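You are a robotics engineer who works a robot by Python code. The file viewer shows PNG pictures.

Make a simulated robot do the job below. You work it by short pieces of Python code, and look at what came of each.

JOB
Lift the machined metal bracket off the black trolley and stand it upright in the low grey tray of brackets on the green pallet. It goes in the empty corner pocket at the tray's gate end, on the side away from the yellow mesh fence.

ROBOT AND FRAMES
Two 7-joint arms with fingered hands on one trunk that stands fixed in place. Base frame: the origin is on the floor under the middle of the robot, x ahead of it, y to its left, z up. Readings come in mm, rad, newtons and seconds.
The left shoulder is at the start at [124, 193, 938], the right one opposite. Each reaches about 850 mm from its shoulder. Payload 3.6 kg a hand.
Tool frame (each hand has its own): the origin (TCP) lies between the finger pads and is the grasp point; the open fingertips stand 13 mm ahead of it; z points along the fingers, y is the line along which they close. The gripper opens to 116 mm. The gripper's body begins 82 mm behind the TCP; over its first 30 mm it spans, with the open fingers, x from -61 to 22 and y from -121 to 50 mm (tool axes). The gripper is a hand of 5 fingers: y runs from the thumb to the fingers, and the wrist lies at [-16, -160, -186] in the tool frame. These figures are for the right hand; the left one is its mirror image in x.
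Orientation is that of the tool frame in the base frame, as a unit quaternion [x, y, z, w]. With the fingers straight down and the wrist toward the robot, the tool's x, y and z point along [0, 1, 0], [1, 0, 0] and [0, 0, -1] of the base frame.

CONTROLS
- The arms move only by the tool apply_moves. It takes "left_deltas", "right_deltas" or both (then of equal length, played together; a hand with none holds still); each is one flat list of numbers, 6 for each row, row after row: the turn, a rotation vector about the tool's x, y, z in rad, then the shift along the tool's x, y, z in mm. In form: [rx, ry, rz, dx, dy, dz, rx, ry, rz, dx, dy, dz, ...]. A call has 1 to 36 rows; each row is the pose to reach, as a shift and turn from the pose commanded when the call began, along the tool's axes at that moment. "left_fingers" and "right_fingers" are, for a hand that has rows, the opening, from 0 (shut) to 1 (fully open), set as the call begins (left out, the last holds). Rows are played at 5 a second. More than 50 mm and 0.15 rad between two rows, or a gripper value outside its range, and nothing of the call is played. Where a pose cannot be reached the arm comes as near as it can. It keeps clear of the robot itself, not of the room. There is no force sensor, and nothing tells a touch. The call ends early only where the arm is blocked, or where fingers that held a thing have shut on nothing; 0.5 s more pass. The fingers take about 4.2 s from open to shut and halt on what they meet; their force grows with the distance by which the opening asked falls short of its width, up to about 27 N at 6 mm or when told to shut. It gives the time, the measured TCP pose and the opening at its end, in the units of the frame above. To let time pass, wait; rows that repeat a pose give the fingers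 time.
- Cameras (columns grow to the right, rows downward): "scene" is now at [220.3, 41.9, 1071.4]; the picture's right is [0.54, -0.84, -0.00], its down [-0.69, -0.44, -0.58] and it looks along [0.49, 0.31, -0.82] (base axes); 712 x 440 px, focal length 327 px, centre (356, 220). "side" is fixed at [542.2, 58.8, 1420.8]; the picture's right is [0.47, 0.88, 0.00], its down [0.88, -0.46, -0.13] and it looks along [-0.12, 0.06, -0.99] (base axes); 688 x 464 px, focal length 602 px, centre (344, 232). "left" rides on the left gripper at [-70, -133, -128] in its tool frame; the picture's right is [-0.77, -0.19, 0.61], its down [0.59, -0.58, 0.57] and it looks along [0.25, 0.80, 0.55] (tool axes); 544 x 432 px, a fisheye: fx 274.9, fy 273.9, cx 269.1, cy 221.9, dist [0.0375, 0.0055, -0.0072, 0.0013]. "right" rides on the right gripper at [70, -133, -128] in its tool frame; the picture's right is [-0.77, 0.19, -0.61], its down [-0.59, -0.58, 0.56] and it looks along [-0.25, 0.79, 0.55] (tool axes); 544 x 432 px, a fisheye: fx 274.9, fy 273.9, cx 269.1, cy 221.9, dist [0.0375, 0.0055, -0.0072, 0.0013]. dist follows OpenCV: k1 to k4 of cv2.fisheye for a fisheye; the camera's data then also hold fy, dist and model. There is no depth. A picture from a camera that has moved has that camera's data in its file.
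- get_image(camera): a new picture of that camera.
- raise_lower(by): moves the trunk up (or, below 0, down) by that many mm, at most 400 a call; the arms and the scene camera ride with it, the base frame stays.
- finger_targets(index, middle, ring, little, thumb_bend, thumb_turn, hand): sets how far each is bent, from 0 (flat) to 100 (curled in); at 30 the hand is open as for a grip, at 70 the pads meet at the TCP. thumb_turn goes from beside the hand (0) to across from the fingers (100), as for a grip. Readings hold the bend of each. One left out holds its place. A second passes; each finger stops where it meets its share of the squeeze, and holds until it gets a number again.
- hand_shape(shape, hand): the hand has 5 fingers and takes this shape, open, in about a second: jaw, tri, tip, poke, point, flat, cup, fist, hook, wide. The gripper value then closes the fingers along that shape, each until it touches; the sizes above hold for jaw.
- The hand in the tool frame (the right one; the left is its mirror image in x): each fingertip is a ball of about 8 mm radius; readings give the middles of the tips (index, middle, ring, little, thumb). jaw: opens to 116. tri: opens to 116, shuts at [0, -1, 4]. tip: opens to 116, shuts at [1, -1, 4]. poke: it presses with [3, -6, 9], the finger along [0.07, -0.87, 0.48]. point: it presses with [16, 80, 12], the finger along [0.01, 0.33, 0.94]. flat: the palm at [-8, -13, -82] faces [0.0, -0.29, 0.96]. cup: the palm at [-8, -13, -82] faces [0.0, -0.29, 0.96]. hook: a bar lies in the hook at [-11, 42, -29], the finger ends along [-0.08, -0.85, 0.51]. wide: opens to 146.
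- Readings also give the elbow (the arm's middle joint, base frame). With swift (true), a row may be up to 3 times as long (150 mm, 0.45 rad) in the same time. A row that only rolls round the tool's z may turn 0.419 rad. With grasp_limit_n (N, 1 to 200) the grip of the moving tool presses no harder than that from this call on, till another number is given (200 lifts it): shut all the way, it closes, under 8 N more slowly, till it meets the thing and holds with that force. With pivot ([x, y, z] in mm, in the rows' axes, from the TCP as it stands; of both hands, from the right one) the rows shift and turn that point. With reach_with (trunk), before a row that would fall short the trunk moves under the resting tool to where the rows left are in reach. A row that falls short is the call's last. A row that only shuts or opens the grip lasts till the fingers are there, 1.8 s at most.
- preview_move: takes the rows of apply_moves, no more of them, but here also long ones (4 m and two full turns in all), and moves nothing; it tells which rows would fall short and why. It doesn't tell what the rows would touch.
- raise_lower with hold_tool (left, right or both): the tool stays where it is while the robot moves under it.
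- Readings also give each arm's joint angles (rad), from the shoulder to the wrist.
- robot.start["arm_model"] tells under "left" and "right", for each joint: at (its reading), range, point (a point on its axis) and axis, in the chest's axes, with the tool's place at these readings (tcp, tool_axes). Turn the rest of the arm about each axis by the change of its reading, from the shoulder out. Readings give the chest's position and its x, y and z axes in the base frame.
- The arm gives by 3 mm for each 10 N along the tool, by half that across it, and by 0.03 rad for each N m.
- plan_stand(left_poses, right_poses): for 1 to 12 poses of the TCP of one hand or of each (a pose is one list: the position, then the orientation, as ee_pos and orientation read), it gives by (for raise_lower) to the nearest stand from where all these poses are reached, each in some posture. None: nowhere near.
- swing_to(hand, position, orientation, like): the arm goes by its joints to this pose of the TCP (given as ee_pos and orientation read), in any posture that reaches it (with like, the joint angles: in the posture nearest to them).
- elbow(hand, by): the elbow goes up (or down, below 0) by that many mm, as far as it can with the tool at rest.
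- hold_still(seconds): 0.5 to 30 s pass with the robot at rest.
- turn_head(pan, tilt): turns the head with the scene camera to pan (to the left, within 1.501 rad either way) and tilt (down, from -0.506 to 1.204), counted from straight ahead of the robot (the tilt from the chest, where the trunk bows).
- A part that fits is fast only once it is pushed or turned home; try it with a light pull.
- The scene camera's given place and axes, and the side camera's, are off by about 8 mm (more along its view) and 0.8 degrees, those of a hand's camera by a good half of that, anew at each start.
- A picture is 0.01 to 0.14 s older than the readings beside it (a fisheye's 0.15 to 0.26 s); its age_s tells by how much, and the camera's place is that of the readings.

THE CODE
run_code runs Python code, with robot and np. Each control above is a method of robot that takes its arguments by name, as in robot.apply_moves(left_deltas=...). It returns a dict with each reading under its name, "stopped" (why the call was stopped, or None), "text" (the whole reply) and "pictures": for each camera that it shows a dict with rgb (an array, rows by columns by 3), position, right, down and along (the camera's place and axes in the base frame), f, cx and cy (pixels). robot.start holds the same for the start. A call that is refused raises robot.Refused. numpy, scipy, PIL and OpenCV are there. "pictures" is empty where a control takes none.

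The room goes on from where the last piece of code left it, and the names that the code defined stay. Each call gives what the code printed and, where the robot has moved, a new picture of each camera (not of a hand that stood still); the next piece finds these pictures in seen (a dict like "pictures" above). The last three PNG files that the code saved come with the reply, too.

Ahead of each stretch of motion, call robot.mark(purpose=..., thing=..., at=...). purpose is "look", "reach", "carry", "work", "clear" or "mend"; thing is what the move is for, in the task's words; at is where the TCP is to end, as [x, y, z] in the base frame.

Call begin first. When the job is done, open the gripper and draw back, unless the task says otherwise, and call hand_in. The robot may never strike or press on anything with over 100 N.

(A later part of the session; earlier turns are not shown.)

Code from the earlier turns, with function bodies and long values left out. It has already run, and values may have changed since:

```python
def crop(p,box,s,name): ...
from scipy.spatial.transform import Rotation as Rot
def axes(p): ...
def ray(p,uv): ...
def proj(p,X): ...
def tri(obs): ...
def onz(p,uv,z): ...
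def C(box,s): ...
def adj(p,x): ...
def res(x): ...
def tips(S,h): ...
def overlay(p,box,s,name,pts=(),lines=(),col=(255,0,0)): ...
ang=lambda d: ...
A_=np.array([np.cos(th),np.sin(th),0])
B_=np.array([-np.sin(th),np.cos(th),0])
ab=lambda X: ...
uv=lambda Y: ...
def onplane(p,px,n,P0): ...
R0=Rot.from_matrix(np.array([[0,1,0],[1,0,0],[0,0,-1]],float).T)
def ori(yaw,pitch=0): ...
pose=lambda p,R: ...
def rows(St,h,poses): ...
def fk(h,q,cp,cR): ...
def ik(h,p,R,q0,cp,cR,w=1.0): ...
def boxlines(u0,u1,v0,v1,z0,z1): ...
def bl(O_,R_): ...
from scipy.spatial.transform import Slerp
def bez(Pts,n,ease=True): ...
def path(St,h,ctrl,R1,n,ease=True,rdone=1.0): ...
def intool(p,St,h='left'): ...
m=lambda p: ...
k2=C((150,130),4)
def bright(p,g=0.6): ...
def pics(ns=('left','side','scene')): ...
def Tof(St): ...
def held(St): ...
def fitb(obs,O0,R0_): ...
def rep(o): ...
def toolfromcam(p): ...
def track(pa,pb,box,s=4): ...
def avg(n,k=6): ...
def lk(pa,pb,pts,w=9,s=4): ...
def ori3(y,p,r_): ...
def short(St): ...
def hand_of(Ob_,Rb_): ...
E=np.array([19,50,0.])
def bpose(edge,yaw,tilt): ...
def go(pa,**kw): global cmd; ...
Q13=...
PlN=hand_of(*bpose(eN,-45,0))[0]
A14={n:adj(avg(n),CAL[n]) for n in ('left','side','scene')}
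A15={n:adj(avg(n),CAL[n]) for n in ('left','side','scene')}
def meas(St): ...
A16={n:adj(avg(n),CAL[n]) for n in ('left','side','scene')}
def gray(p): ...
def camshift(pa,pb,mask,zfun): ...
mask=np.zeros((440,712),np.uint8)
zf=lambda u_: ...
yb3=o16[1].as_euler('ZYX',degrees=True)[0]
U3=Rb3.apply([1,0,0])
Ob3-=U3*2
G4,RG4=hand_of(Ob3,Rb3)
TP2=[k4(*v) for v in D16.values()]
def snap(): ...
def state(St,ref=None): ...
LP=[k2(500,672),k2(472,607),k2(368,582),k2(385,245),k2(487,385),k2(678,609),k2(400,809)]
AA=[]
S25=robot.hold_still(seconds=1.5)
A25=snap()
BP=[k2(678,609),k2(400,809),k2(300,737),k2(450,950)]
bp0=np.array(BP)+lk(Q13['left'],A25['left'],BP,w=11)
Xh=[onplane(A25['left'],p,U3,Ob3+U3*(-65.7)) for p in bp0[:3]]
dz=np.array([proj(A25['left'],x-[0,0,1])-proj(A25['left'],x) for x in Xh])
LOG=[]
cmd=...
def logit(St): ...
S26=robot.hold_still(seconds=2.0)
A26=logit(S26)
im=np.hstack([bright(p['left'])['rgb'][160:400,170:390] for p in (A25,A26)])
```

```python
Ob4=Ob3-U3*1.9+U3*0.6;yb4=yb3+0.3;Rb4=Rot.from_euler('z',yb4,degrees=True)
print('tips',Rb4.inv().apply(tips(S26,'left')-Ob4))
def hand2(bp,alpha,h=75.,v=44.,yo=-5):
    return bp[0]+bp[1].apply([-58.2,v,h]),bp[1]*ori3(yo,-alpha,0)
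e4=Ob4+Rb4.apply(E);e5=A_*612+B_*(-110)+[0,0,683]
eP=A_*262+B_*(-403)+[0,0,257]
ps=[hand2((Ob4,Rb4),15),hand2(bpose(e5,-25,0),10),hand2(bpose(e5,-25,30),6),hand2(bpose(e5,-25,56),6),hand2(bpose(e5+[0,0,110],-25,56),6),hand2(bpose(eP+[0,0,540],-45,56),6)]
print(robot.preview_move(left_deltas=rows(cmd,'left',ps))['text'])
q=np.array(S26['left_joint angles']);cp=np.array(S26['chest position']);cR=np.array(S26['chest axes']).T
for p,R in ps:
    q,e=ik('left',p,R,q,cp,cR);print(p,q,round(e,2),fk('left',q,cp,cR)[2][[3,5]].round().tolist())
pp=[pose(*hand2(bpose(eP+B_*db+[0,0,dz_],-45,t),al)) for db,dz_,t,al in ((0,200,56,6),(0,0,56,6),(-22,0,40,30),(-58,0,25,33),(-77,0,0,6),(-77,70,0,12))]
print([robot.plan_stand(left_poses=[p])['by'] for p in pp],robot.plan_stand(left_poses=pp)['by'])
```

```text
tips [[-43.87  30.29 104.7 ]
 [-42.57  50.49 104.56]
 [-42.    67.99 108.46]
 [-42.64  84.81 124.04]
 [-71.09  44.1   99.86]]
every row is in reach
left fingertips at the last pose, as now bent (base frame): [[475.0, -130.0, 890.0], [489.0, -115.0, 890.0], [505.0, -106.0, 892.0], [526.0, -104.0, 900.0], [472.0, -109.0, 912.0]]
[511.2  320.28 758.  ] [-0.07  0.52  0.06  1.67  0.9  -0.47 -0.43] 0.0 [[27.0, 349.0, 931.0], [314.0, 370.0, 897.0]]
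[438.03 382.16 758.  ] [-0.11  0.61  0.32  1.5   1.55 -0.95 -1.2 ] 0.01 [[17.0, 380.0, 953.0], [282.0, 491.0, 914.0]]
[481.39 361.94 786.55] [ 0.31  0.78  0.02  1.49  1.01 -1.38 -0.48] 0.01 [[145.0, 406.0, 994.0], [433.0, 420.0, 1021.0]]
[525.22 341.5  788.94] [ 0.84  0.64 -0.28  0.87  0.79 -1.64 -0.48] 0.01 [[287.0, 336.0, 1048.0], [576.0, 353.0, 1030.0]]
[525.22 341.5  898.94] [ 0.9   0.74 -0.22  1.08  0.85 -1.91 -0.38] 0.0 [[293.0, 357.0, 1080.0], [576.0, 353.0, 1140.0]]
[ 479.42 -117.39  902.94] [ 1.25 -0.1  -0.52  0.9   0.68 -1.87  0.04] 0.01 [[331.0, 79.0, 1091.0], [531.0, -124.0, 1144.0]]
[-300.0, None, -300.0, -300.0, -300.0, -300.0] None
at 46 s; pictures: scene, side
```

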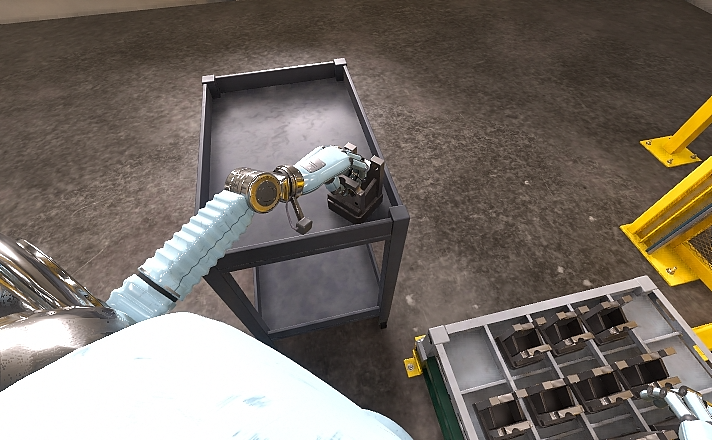

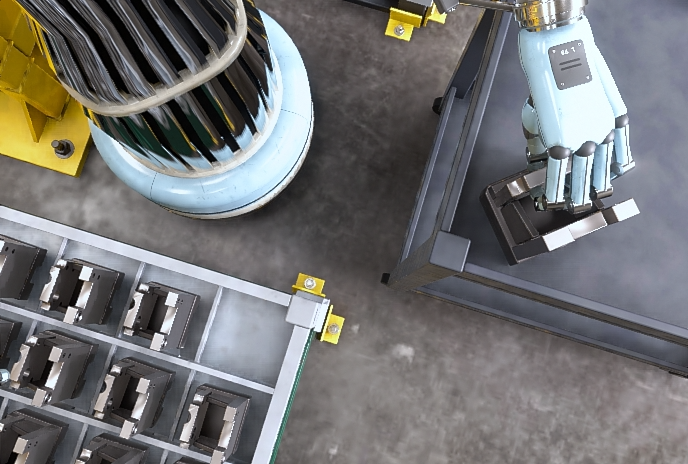

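```python
print([ (t,dz_,robot.plan_stand(left_poses=[pose(*hand2(bpose(eP+[0,0,dz_],-45,t),6))])['by']) for t,dz_ in ((56,30),(56,60),(50,0),(45,0))])
Ob4=Ob4+U3*1.2;e4=Ob4+Rb4.apply(E)
G5,RG5=hand2((Ob4,Rb4),15)
robot.mark(purpose='mend',thing='machined metal bracket',at=[float(v) for v in G5])
sl=Slerp([0,1],Rot.concatenate([RG4,RG5]))
pa=[(G5+[0,0,z],sl(k)) for z,k in ((33,0),(30,0.2),(22,0.6),(12,1),(4,1),(0,1))]
S27=go(pa,left_fingers=0.2);meas(S27)
print('tips',Rb4.inv().apply(tips(S27,'left')-Ob4))
A27=snap();print(lk(A26['side'],A27['side'],[TP2[i] for i in (0,4,6,10)]))
crop(bright(A27['left']),(150,100,430,380),4,'a.png')
crop(bright(A27['side'],1.2),(470,120,660,280),6,'b.png')
```

```text
[(56, 30, -300.0), (56, 60, -300.0), (50, 0, -300.0), (45, 0, -300.0)]
{'time': 47.4, 'stopped': None, 'left_ee_pos': [512.2, 320.3, 761.4], 'left_gripper_width': 23.4, 'left_shape': 'jaw', 'left_bend': [62.0, 62.0, 62.0, 62.0, 61.0, 100.0]} [ -9.48 -15.45   0.47]
[[-9.2, 19.6, 4.5], [8.8, 20.7, 3.2], [26.2, 19.9, 0.3], [42.3, 23.7, -16.5], [0.7, -20.5, 5.0]]
cmd [512.39 320.18 758.  ] [ -9.54 -15.     0.  ]
measured [511.55 319.76 761.65] [ -9.48 -15.38   0.48] give [-0.84 -0.42  3.65] [ 0.05 -0.38  0.48]
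tips [[-39.16  33.24  79.21]
 [-36.94  51.11  80.9 ]
 [-37.01  68.55  83.62]
 [-36.49  84.53 100.95]
 [-76.7   46.43  68.12]]
[[-0.01 -0.01]
 [ 0.    0.  ]
 [-0.03  0.  ]
 [-0.01  0.  ]]
at 47 s; pictures: scene, left, side, a.png, b.png
```

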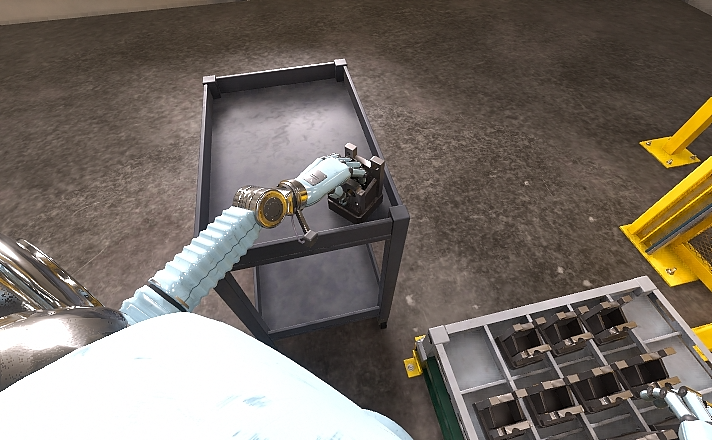

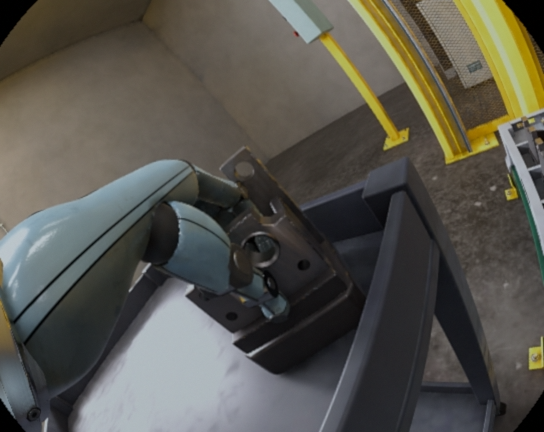

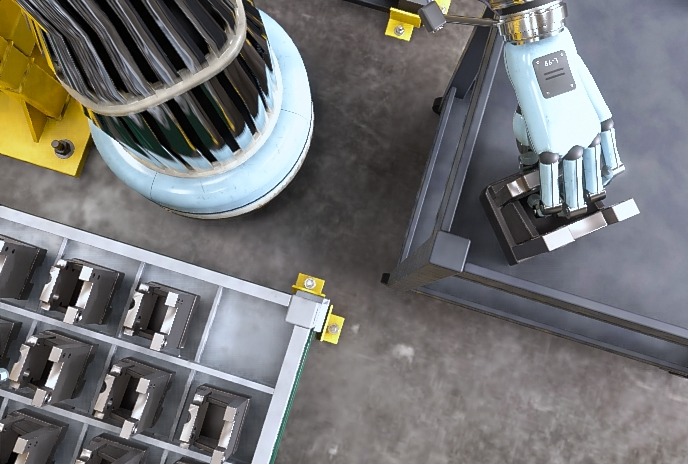

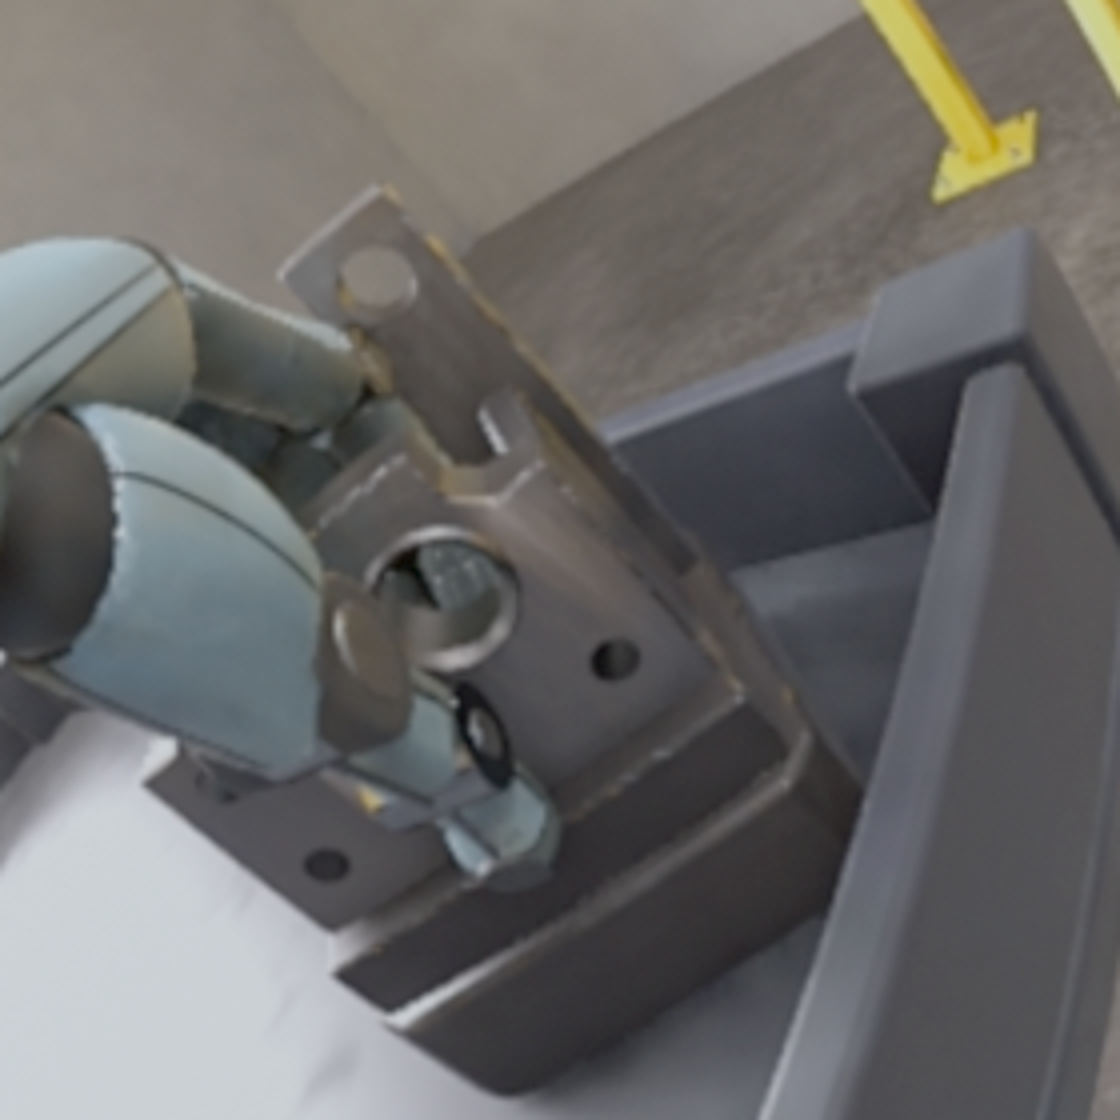

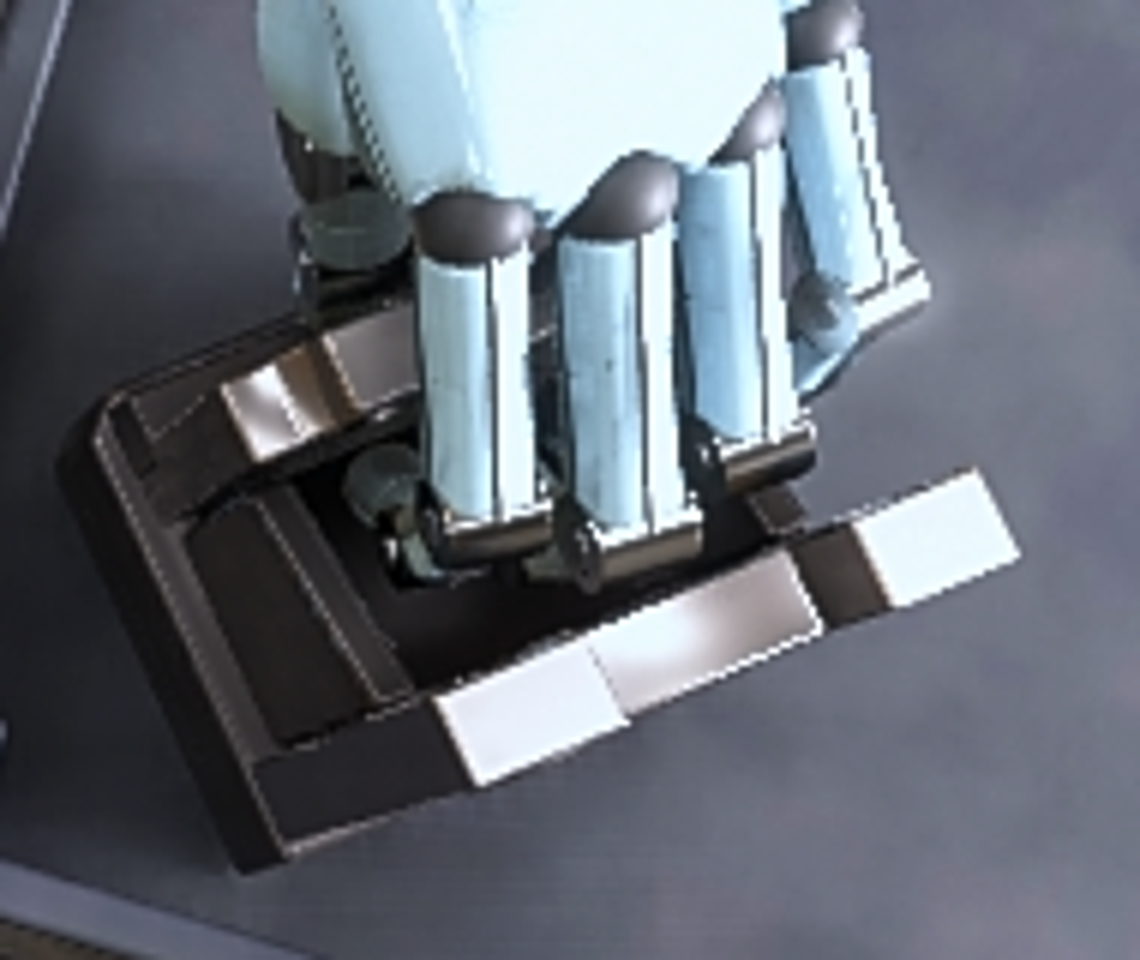

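```python
S28=go([(G5,RG5)]*2,left_fingers=0.0);meas(S28)
print('tips',Rb4.inv().apply(tips(S28,'left')-Ob4))
A28=snap()
p3,R3=Tof(S28); Ot=R3.inv().apply(Ob4-p3); Rt=R3.inv()*Rb4
PlN=hand2(bpose(eP+B_*(-77),-45,0),6)[0]
if S28['left_gripper_width']<14:
    robot.mark(purpose='carry',thing='machined metal bracket',at=[float(v) for v in PlN])
    n=10;ks=[0.4*k+0.6*(3*k*k-2*k**3) for k in np.arange(1,n+1)/n]
    pa=[hand2(bpose(e4+(e5-e4)*k+[0,0,min(6,3+30*k)],yb4+(-25-yb4)*k,0),15-7*k) for k in ks]
    S29=go(pa);meas(S29);A29=snap()
    overlay(bright(A29['left']),(150,100,430,380),4,'a.png',tips(S29,'left'),bl(*bpose(e5,-25,0)))
    overlay(bright(A29['side'],1.0),(470,40,688,260),5,'b.png',tips(S29,'left'),bl(*bpose(e5,-25,0)))
    overlay(bright(A29['scene'],0.8),(250,120,380,250),8,'c.png',[],bl(*bpose(e5,-25,0)))
```

```text
{'time': 48.7, 'stopped': None, 'left_ee_pos': [513.1, 319.9, 761.7], 'left_gripper_width': 8.8, 'left_shape': 'jaw', 'left_bend': [67.0, 67.0, 67.0, 68.0, 66.0, 100.0]} [ -9.67 -15.03   0.7 ]
[[-8.9, 13.9, 4.8], [9.4, 12.4, 4.3], [27.2, 12.3, -0.3], [44.4, 14.7, -16.3], [0.8, -16.5, 4.0]]
cmd [512.39 320.18 758.  ] [ -9.54 -15.    -0.  ]
measured [512.42 319.73 761.54] [ -9.69 -14.98   0.6 ] give [ 0.02 -0.45  3.54] [-0.15  0.02  0.6 ]
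tips [[-43.63  33.66  77.56]
 [-43.62  52.02  77.87]
 [-43.37  69.81  82.5 ]
 [-43.73  86.92  98.78]
 [-72.24  45.95  70.57]]
{'time': 51.2, 'stopped': None, 'left_ee_pos': [440.6, 378.3, 762.8], 'left_gripper_width': 9.2, 'left_shape': 'jaw', 'left_bend': [66.0, 67.0, 67.0, 68.0, 66.0, 100.0]} [-29.68  -8.54   0.08]
[[-8.9, 13.9, 4.8], [10.2, 12.4, 5.2], [27.4, 13.1, -0.3], [44.0, 14.3, -17.5], [0.2, -15.0, 3.3]]
cmd [438.03 382.16 764.  ] [-30.  -8.   0.]
measured [439.79 378.5  763.15] [-29.78  -8.4    0.07] give [ 1.76 -3.66 -0.85] [ 0.22 -0.4   0.07]
at 51 s; pictures: scene, left, side, a.png, b.png, c.png
```

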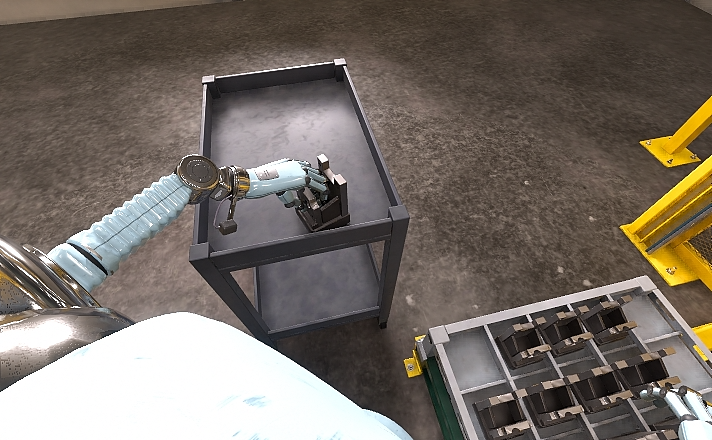

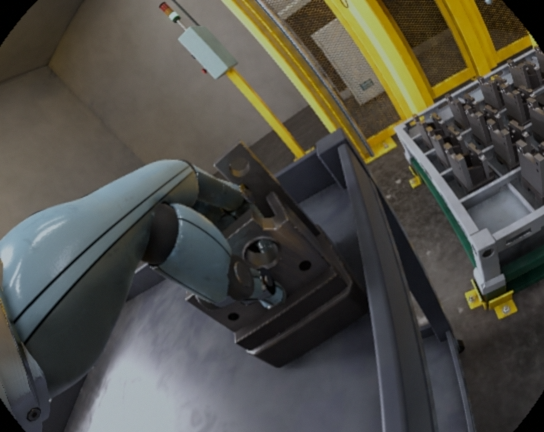

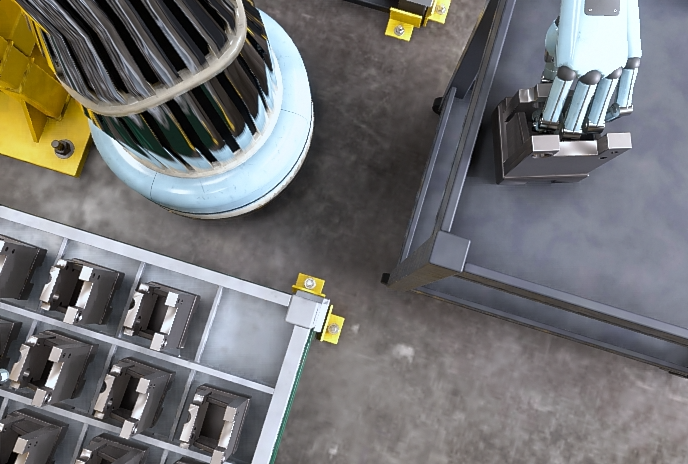

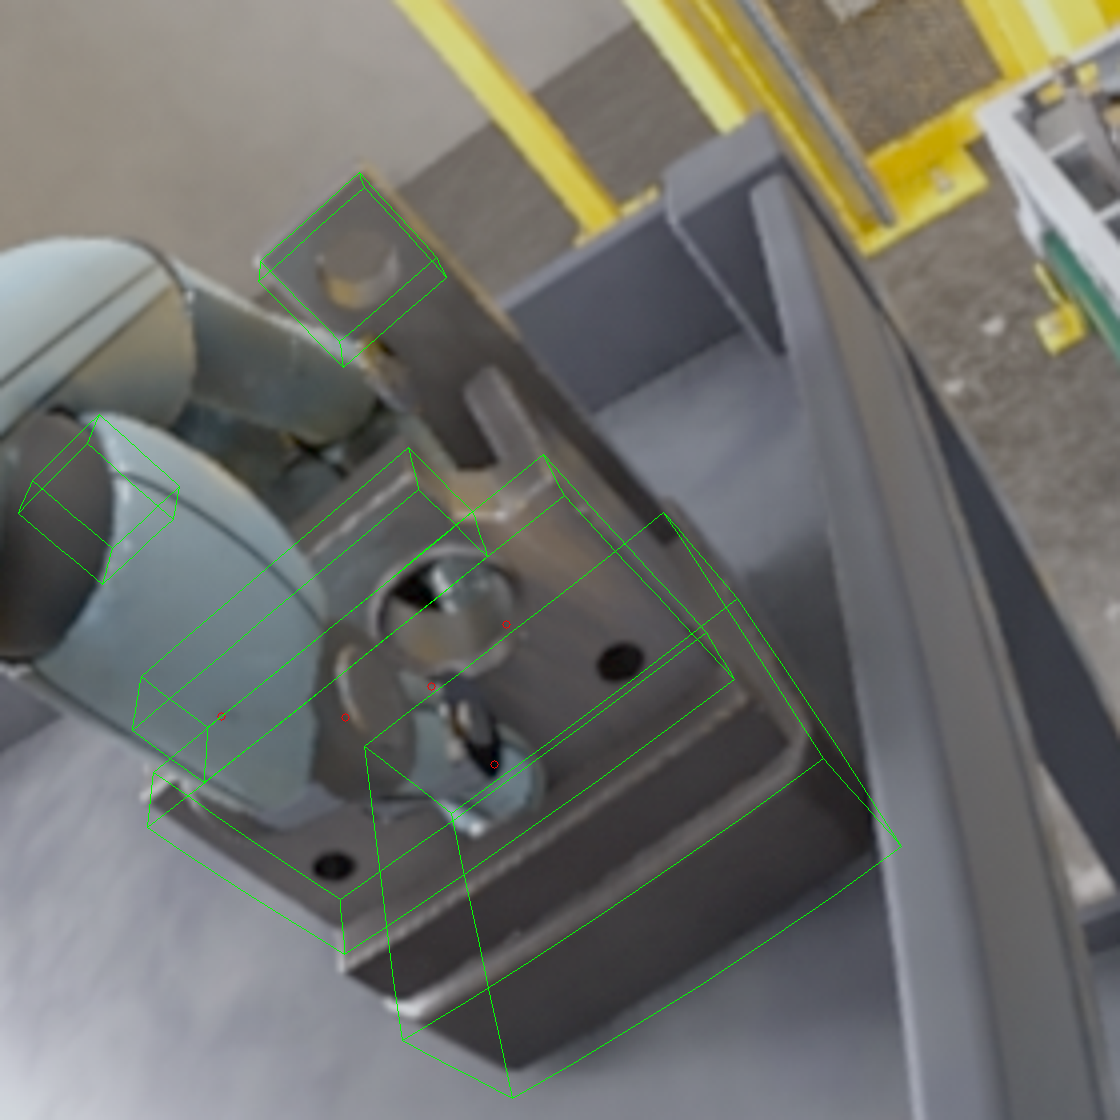

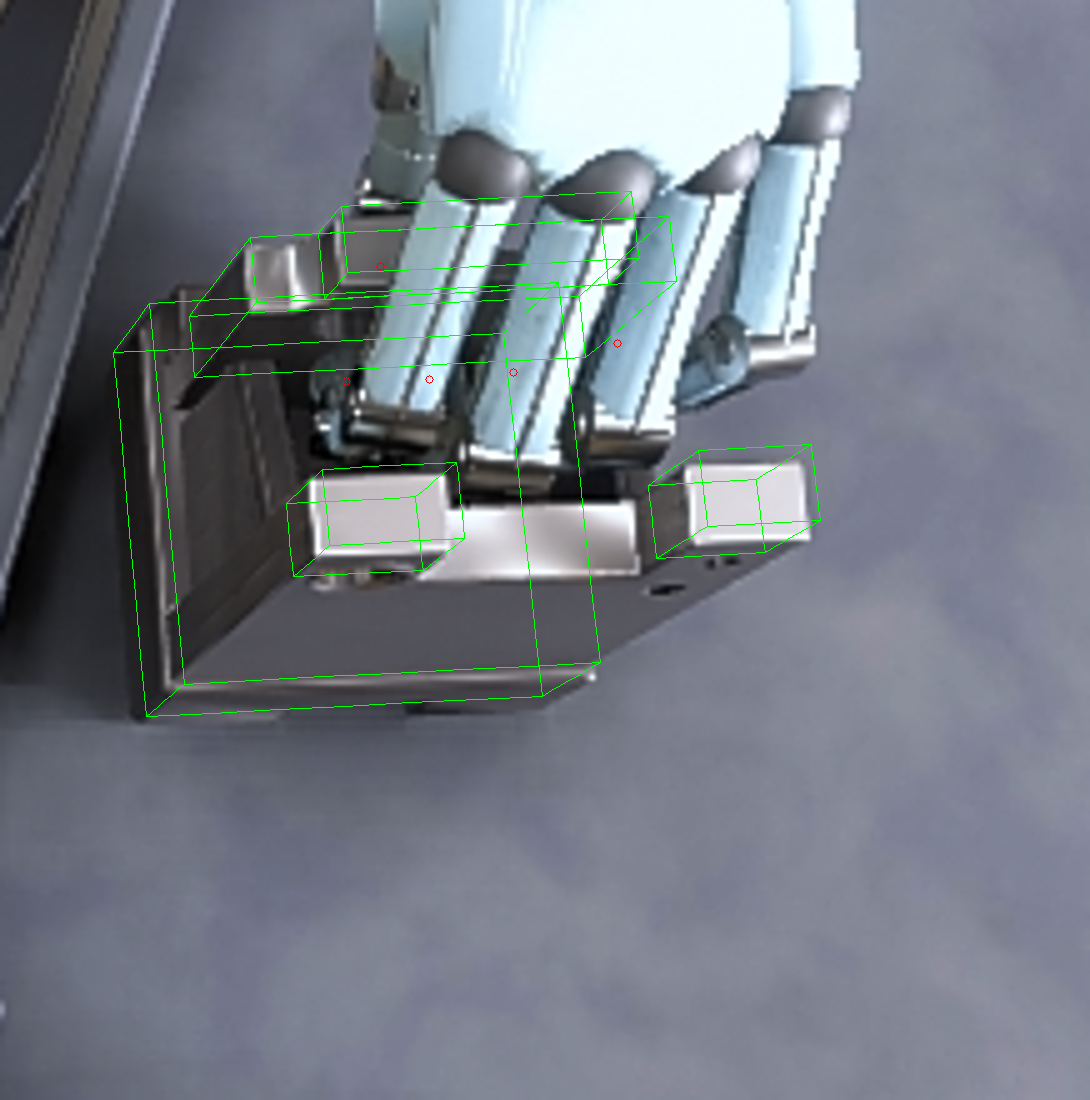

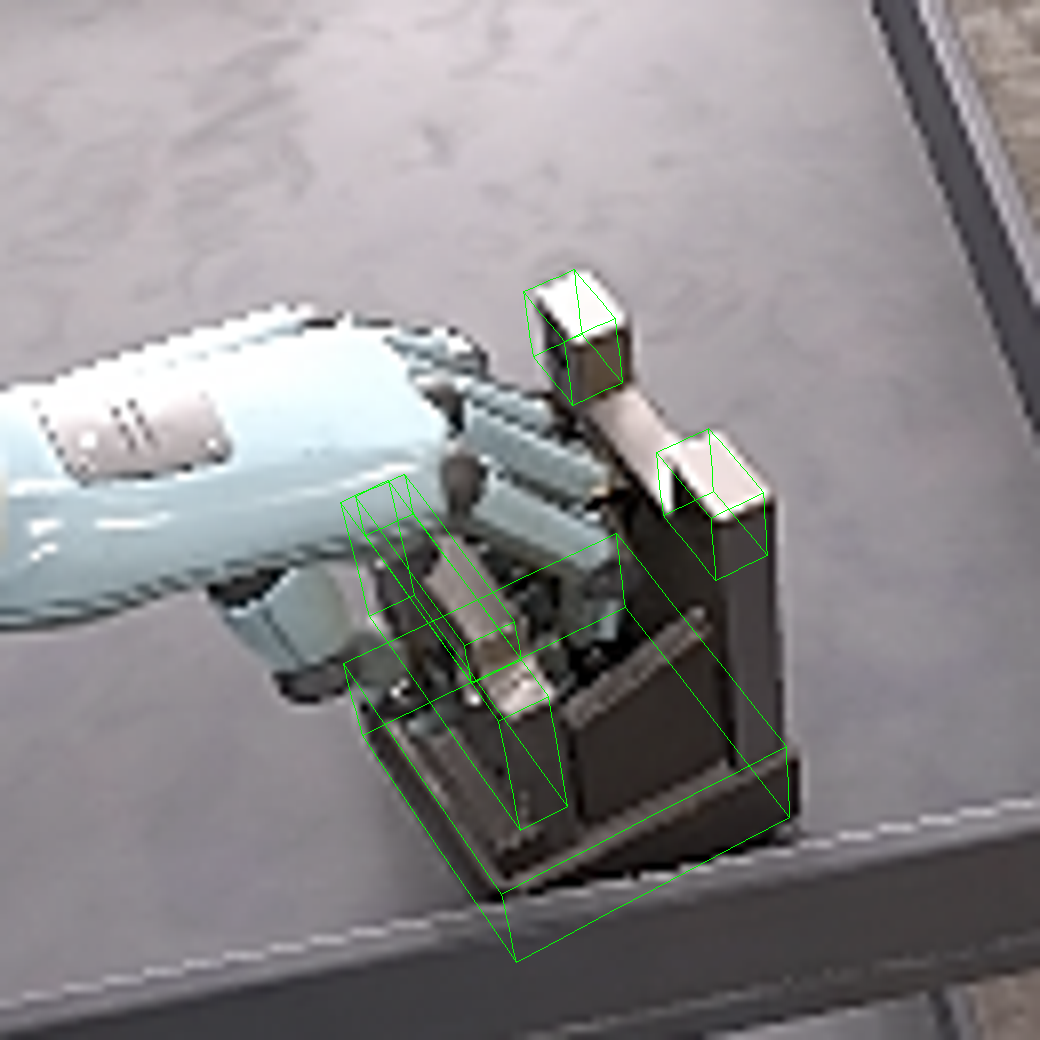

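```python
k6=C((470,40),5);k7=C((250,120),8);k8=C((150,100),4)
D29=dict(bigFO=(308,477),bigBO=(312,554),bigBI=(450,549),bigFI=(447,472),smFO=(804,461),smBO=(810,539),smBI=(692,543),smFI=(686,465),stepF=(244,246),stepB=(247,313),baseB=(168,688),baseBlow=(135,722))
C29=dict(bigFO=(725,521),bigBO=(772,497),bigFI=(663,455),smFO=(532,292),smFI=(572,342),smBI=(628,318),stepF=(505,716),stepB=(551,692))
o29=fitb([(A29['side'],k,k6(*v)) for k,v in D29.items()]+[(A29['scene'],k,k7(*v)) for k,v in C29.items()],*bpose(e5,-25,0));rep(o29)
y5=o29[1].as_euler('ZYX',degrees=True)[0];yo=-29.9-y5
R5=Rot.from_euler('z',y5,degrees=True)
pm=np.array([440.3,378.8,763.0]);hh=80.
O5=pm-R5.apply([-58.2,44,hh]);e6=O5+R5.apply(E);print(O5,e6,ab(e6),yo)
def hp(e,yaw,t,al,dz_=0): return hand2(bpose(np.array(e)+[0,0,dz_],yaw,t),al,h=hh,yo=yo)
pa=[hp(e6,y5,t,al,d_) for t,al,d_ in ((0,6,1),(.5,3,3),(2,1,5),(5,0,6),(9,0,6),(13,0,6),(17,0,6),(20,0,6))]
S30=go(pa);meas(S30);A30=snap()
def show(A,St,bp,sbox=(470,40,688,280),cbox=(260,100,410,250)):
    overlay(bright(A['left']),(150,100,430,380),4,'a.png',tips(St,'left'),bl(*bp))
    overlay(bright(A['side'],1.0),sbox,5,'b.png',tips(St,'left'),bl(*bp))
    overlay(bright(A['scene'],0.8),cbox,7,'c.png',[],bl(*bp))
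show(A30,S30,bpose(e6,y5,20))
```

```text
O [472.27 314.74 683.  ] ypr [-26.11   0.12  -0.  ] rms 0.44 feet z [682.97 682.96 683.15 683.16]
[473.2  313.68 683.  ] [512.26 350.21 683.  ] [ 609.86 -114.59  683.  ] -3.7887229468576855
{'time': 53.3, 'stopped': None, 'left_ee_pos': [470.8, 362.6, 790.3], 'left_gripper_width': 9.8, 'left_shape': 'jaw', 'left_bend': [65.0, 66.0, 67.0, 67.0, 66.0, 100.0]} [-29.84  17.79  -0.87]
[[-8.4, 14.1, 6.4], [9.5, 12.8, 5.4], [27.4, 13.1, -0.3], [43.6, 15.0, -16.8], [-0.4, -12.6, 2.9]]
cmd [469.05 364.71 790.58] [-30.14  19.95  -1.38]
measured [469.69 362.49 790.17] [-29.96  17.88  -0.94] give [ 0.64 -2.22 -0.41] [ 0.18 -2.07  0.44]
at 53 s; pictures: scene, left, side, a.png, b.png, c.png
```

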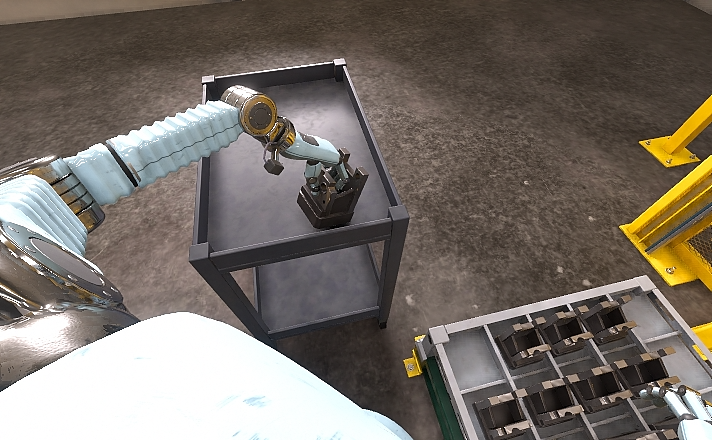

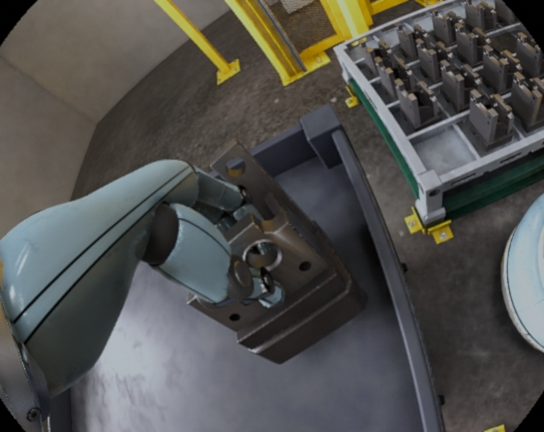

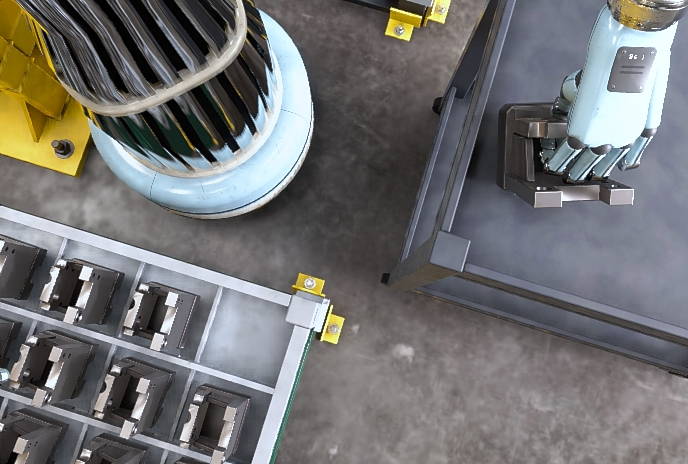

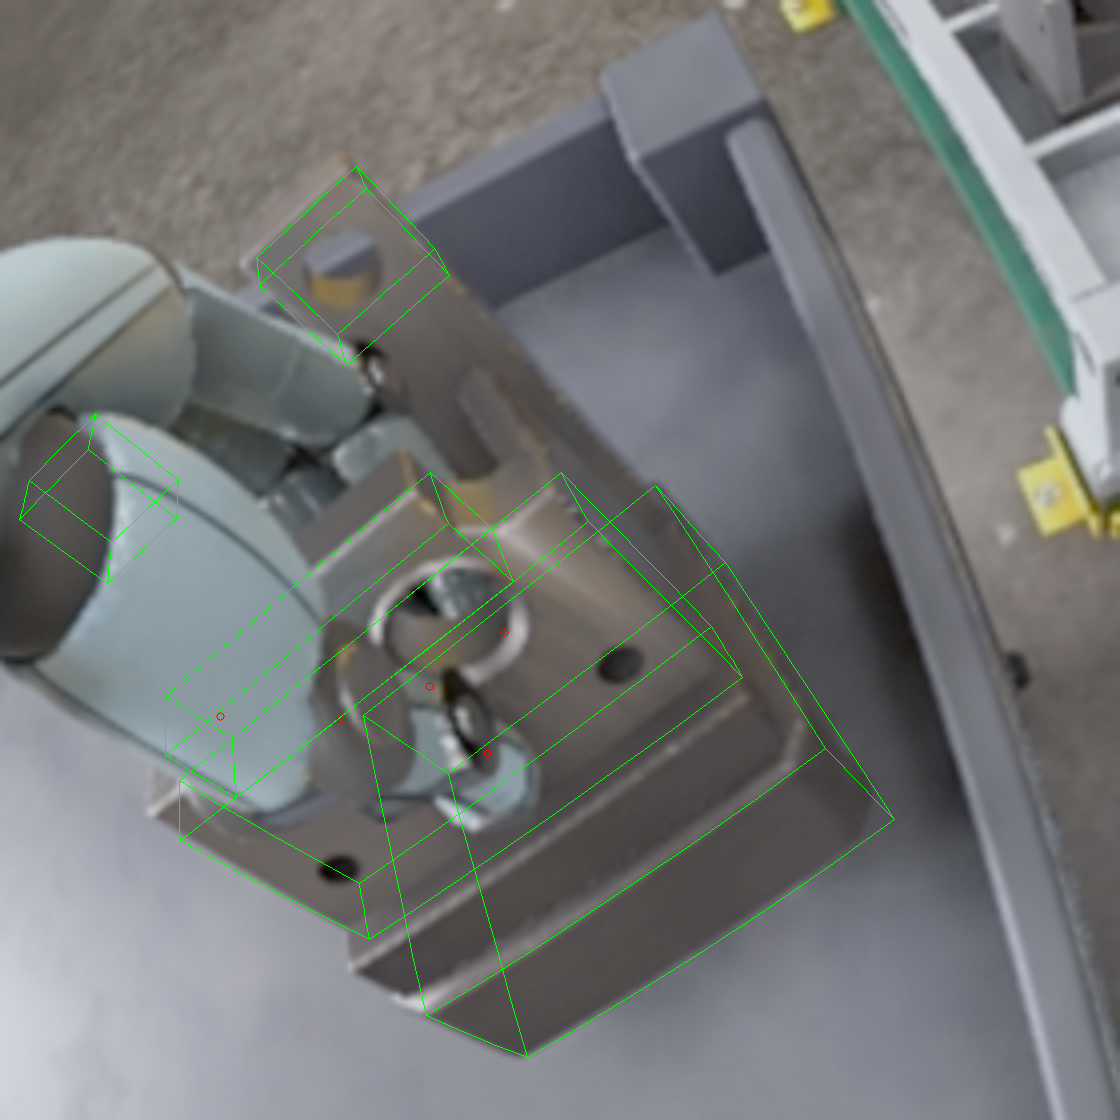

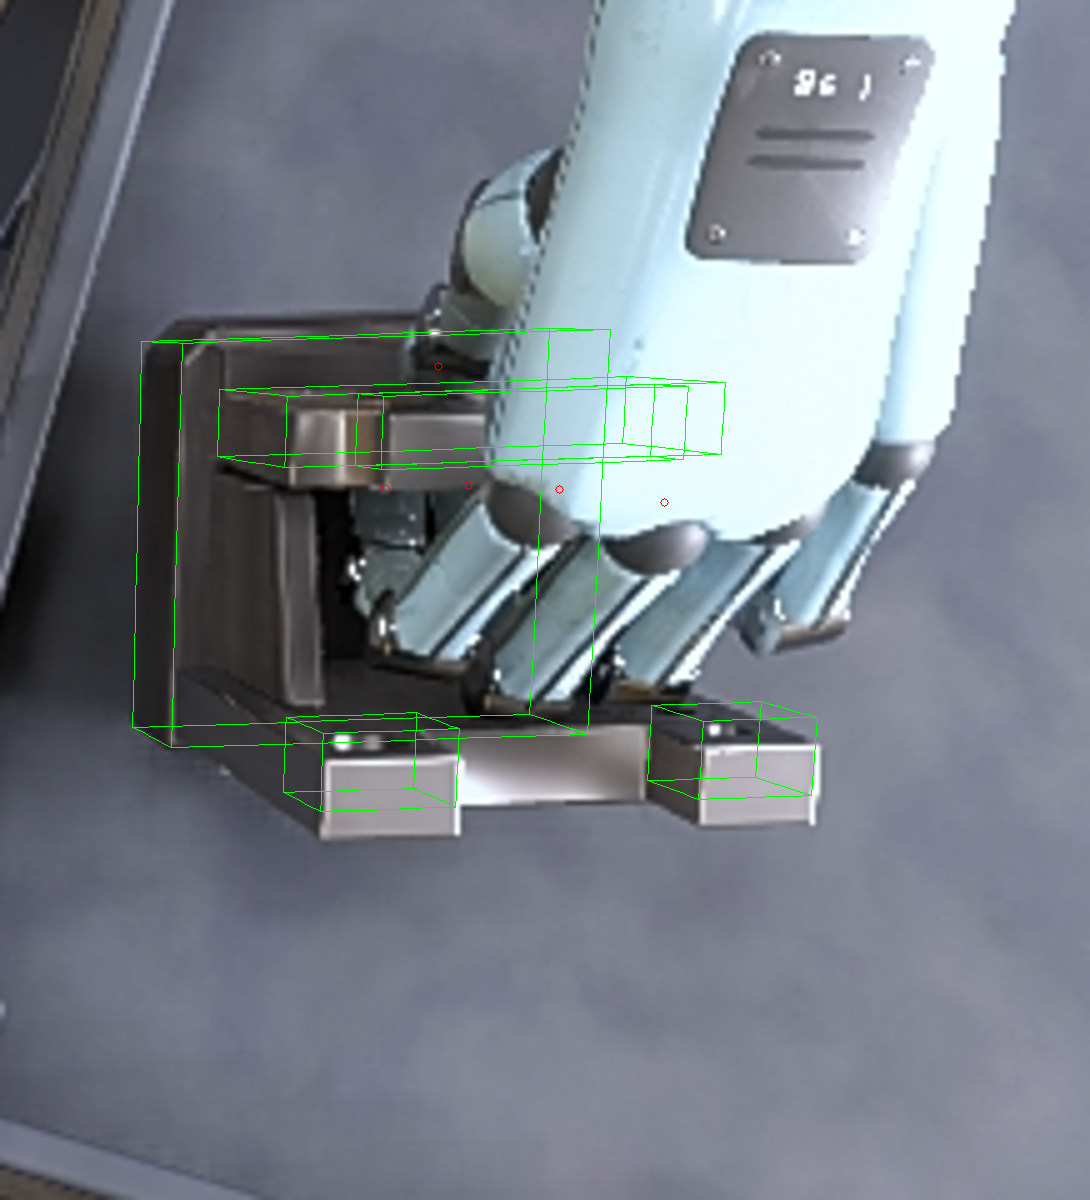

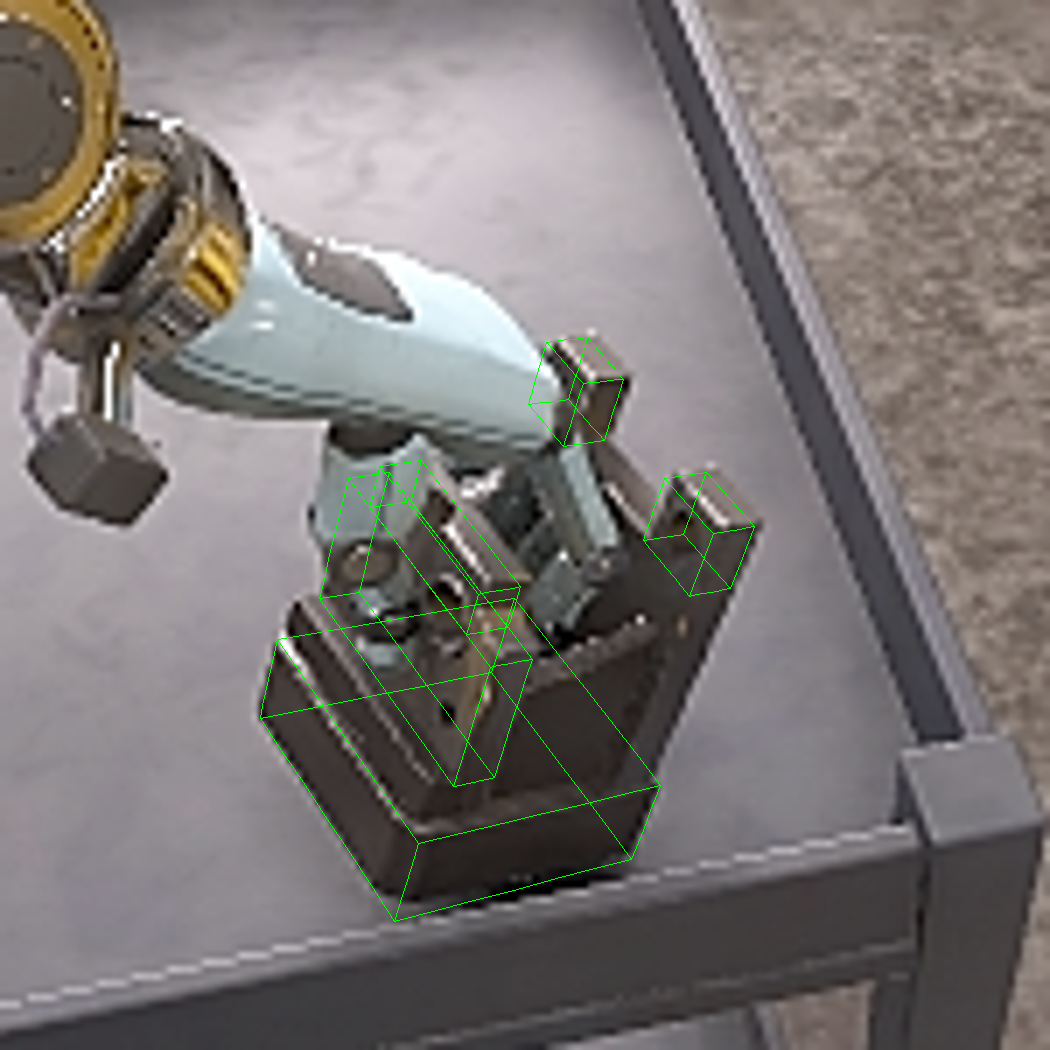

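```python
k9=C((260,100),7)
D30=dict(bigFO=(325,760),bigBO=(323,839),bigBI=(461,835),bigFI=(462,758),smFO=(820,743),smBO=(816,823),smBI=(699,826),smFI=(704,746),stepF=(293,410),stepB=(290,487),shF=(388,413),shB=(387,490))
C30=dict(bigFO=(723,536),bigBO=(763,524),bigFI=(672,480),smFO=(553,343),smFI=(592,384),smBI=(632,377),baseL=(276,640),baseLlow=(259,712))
o30=fitb([(A30['side'],k,k6(*v)) for k,v in D30.items()]+[(A30['scene'],k,k9(*v)) for k,v in C30.items()],*bpose(e6,y5,24));rep(o30)
p,R=Tof(S30);print('tcp in bracket',o30[1].inv().apply(p-o30[0]),((o30[1].inv()*R)*R0.inv()).as_euler('ZYX',degrees=True))
e7=o30[0]+o30[1].apply(E);print(e7,ab(e7))
y7,t7,_=o30[1].as_euler('ZYX',degrees=True)
TB2=o30[1].inv().apply(p-o30[0])
def hp2(e,yaw,t,al,dz_=0):
    bp=bpose(np.array(e)+[0,0,dz_],yaw,t);return bp[0]+bp[1].apply(TB2),bp[1]*ori3(yo,-al,0)
pa=[hp2(e7,y7,t,al,d_) for t,al,d_ in ((26.5,4.5,1),(31,4.8,1),(36,5,1),(41,5.3,2),(46,5.5,3),(50,5.5,4),(53,5.5,5),(55,5.5,6))]
pv=robot.preview_move(left_deltas=rows(cmd,'left',pa))['text'];print(pv)
if 'every row' in pv and 22<t7<26.5:
    S31=go(pa);meas(S31);A31=snap();print(S31['left_joint angles'])
    show(A31,S31,bpose(e7,y7,55),sbox=(470,80,688,300),cbox=(270,110,420,260))
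```

```text
O [473.72 314.73 688.38] ypr [-25.87  22.54  -0.07] rms 0.47 feet z [681.1  680.99 717.41 717.52]
tcp in bracket [-60.79  41.69  85.17] [-3.8  -4.7   0.73]
[511.3  352.08 681.04] [ 610.5  -112.58  681.04]
every row is in reach
left fingertips at the last pose, as now bent (base frame): [[528.0, 324.0, 787.0], [536.0, 340.0, 787.0], [548.0, 353.0, 790.0], [568.0, 361.0, 799.0], [519.0, 339.0, 809.0]]
{'time': 55.2, 'stopped': None, 'left_ee_pos': [530.4, 334.6, 797.1], 'left_gripper_width': 9.6, 'left_shape': 'jaw', 'left_bend': [66.0, 67.0, 67.0, 68.0, 66.0, 100.0]} [-31.39  50.1   -4.63]
[[-8.1, 12.7, 6.2], [9.3, 12.3, 4.8], [27.4, 13.1, -0.3], [43.6, 14.3, -15.9], [0.1, -14.2, 3.1]]
cmd [529.27 334.13 801.25] [-31.66  49.34  -4.77]
measured [529.3  334.26 797.44] [-31.46  50.13  -4.87] give [ 0.02  0.12 -3.81] [ 0.2   0.79 -0.11]
[0.913, 0.782, -0.656, 0.92, 1.11, -1.529, -0.333]
at 55 s; pictures: scene, left, side, a.png, b.png, c.png
```

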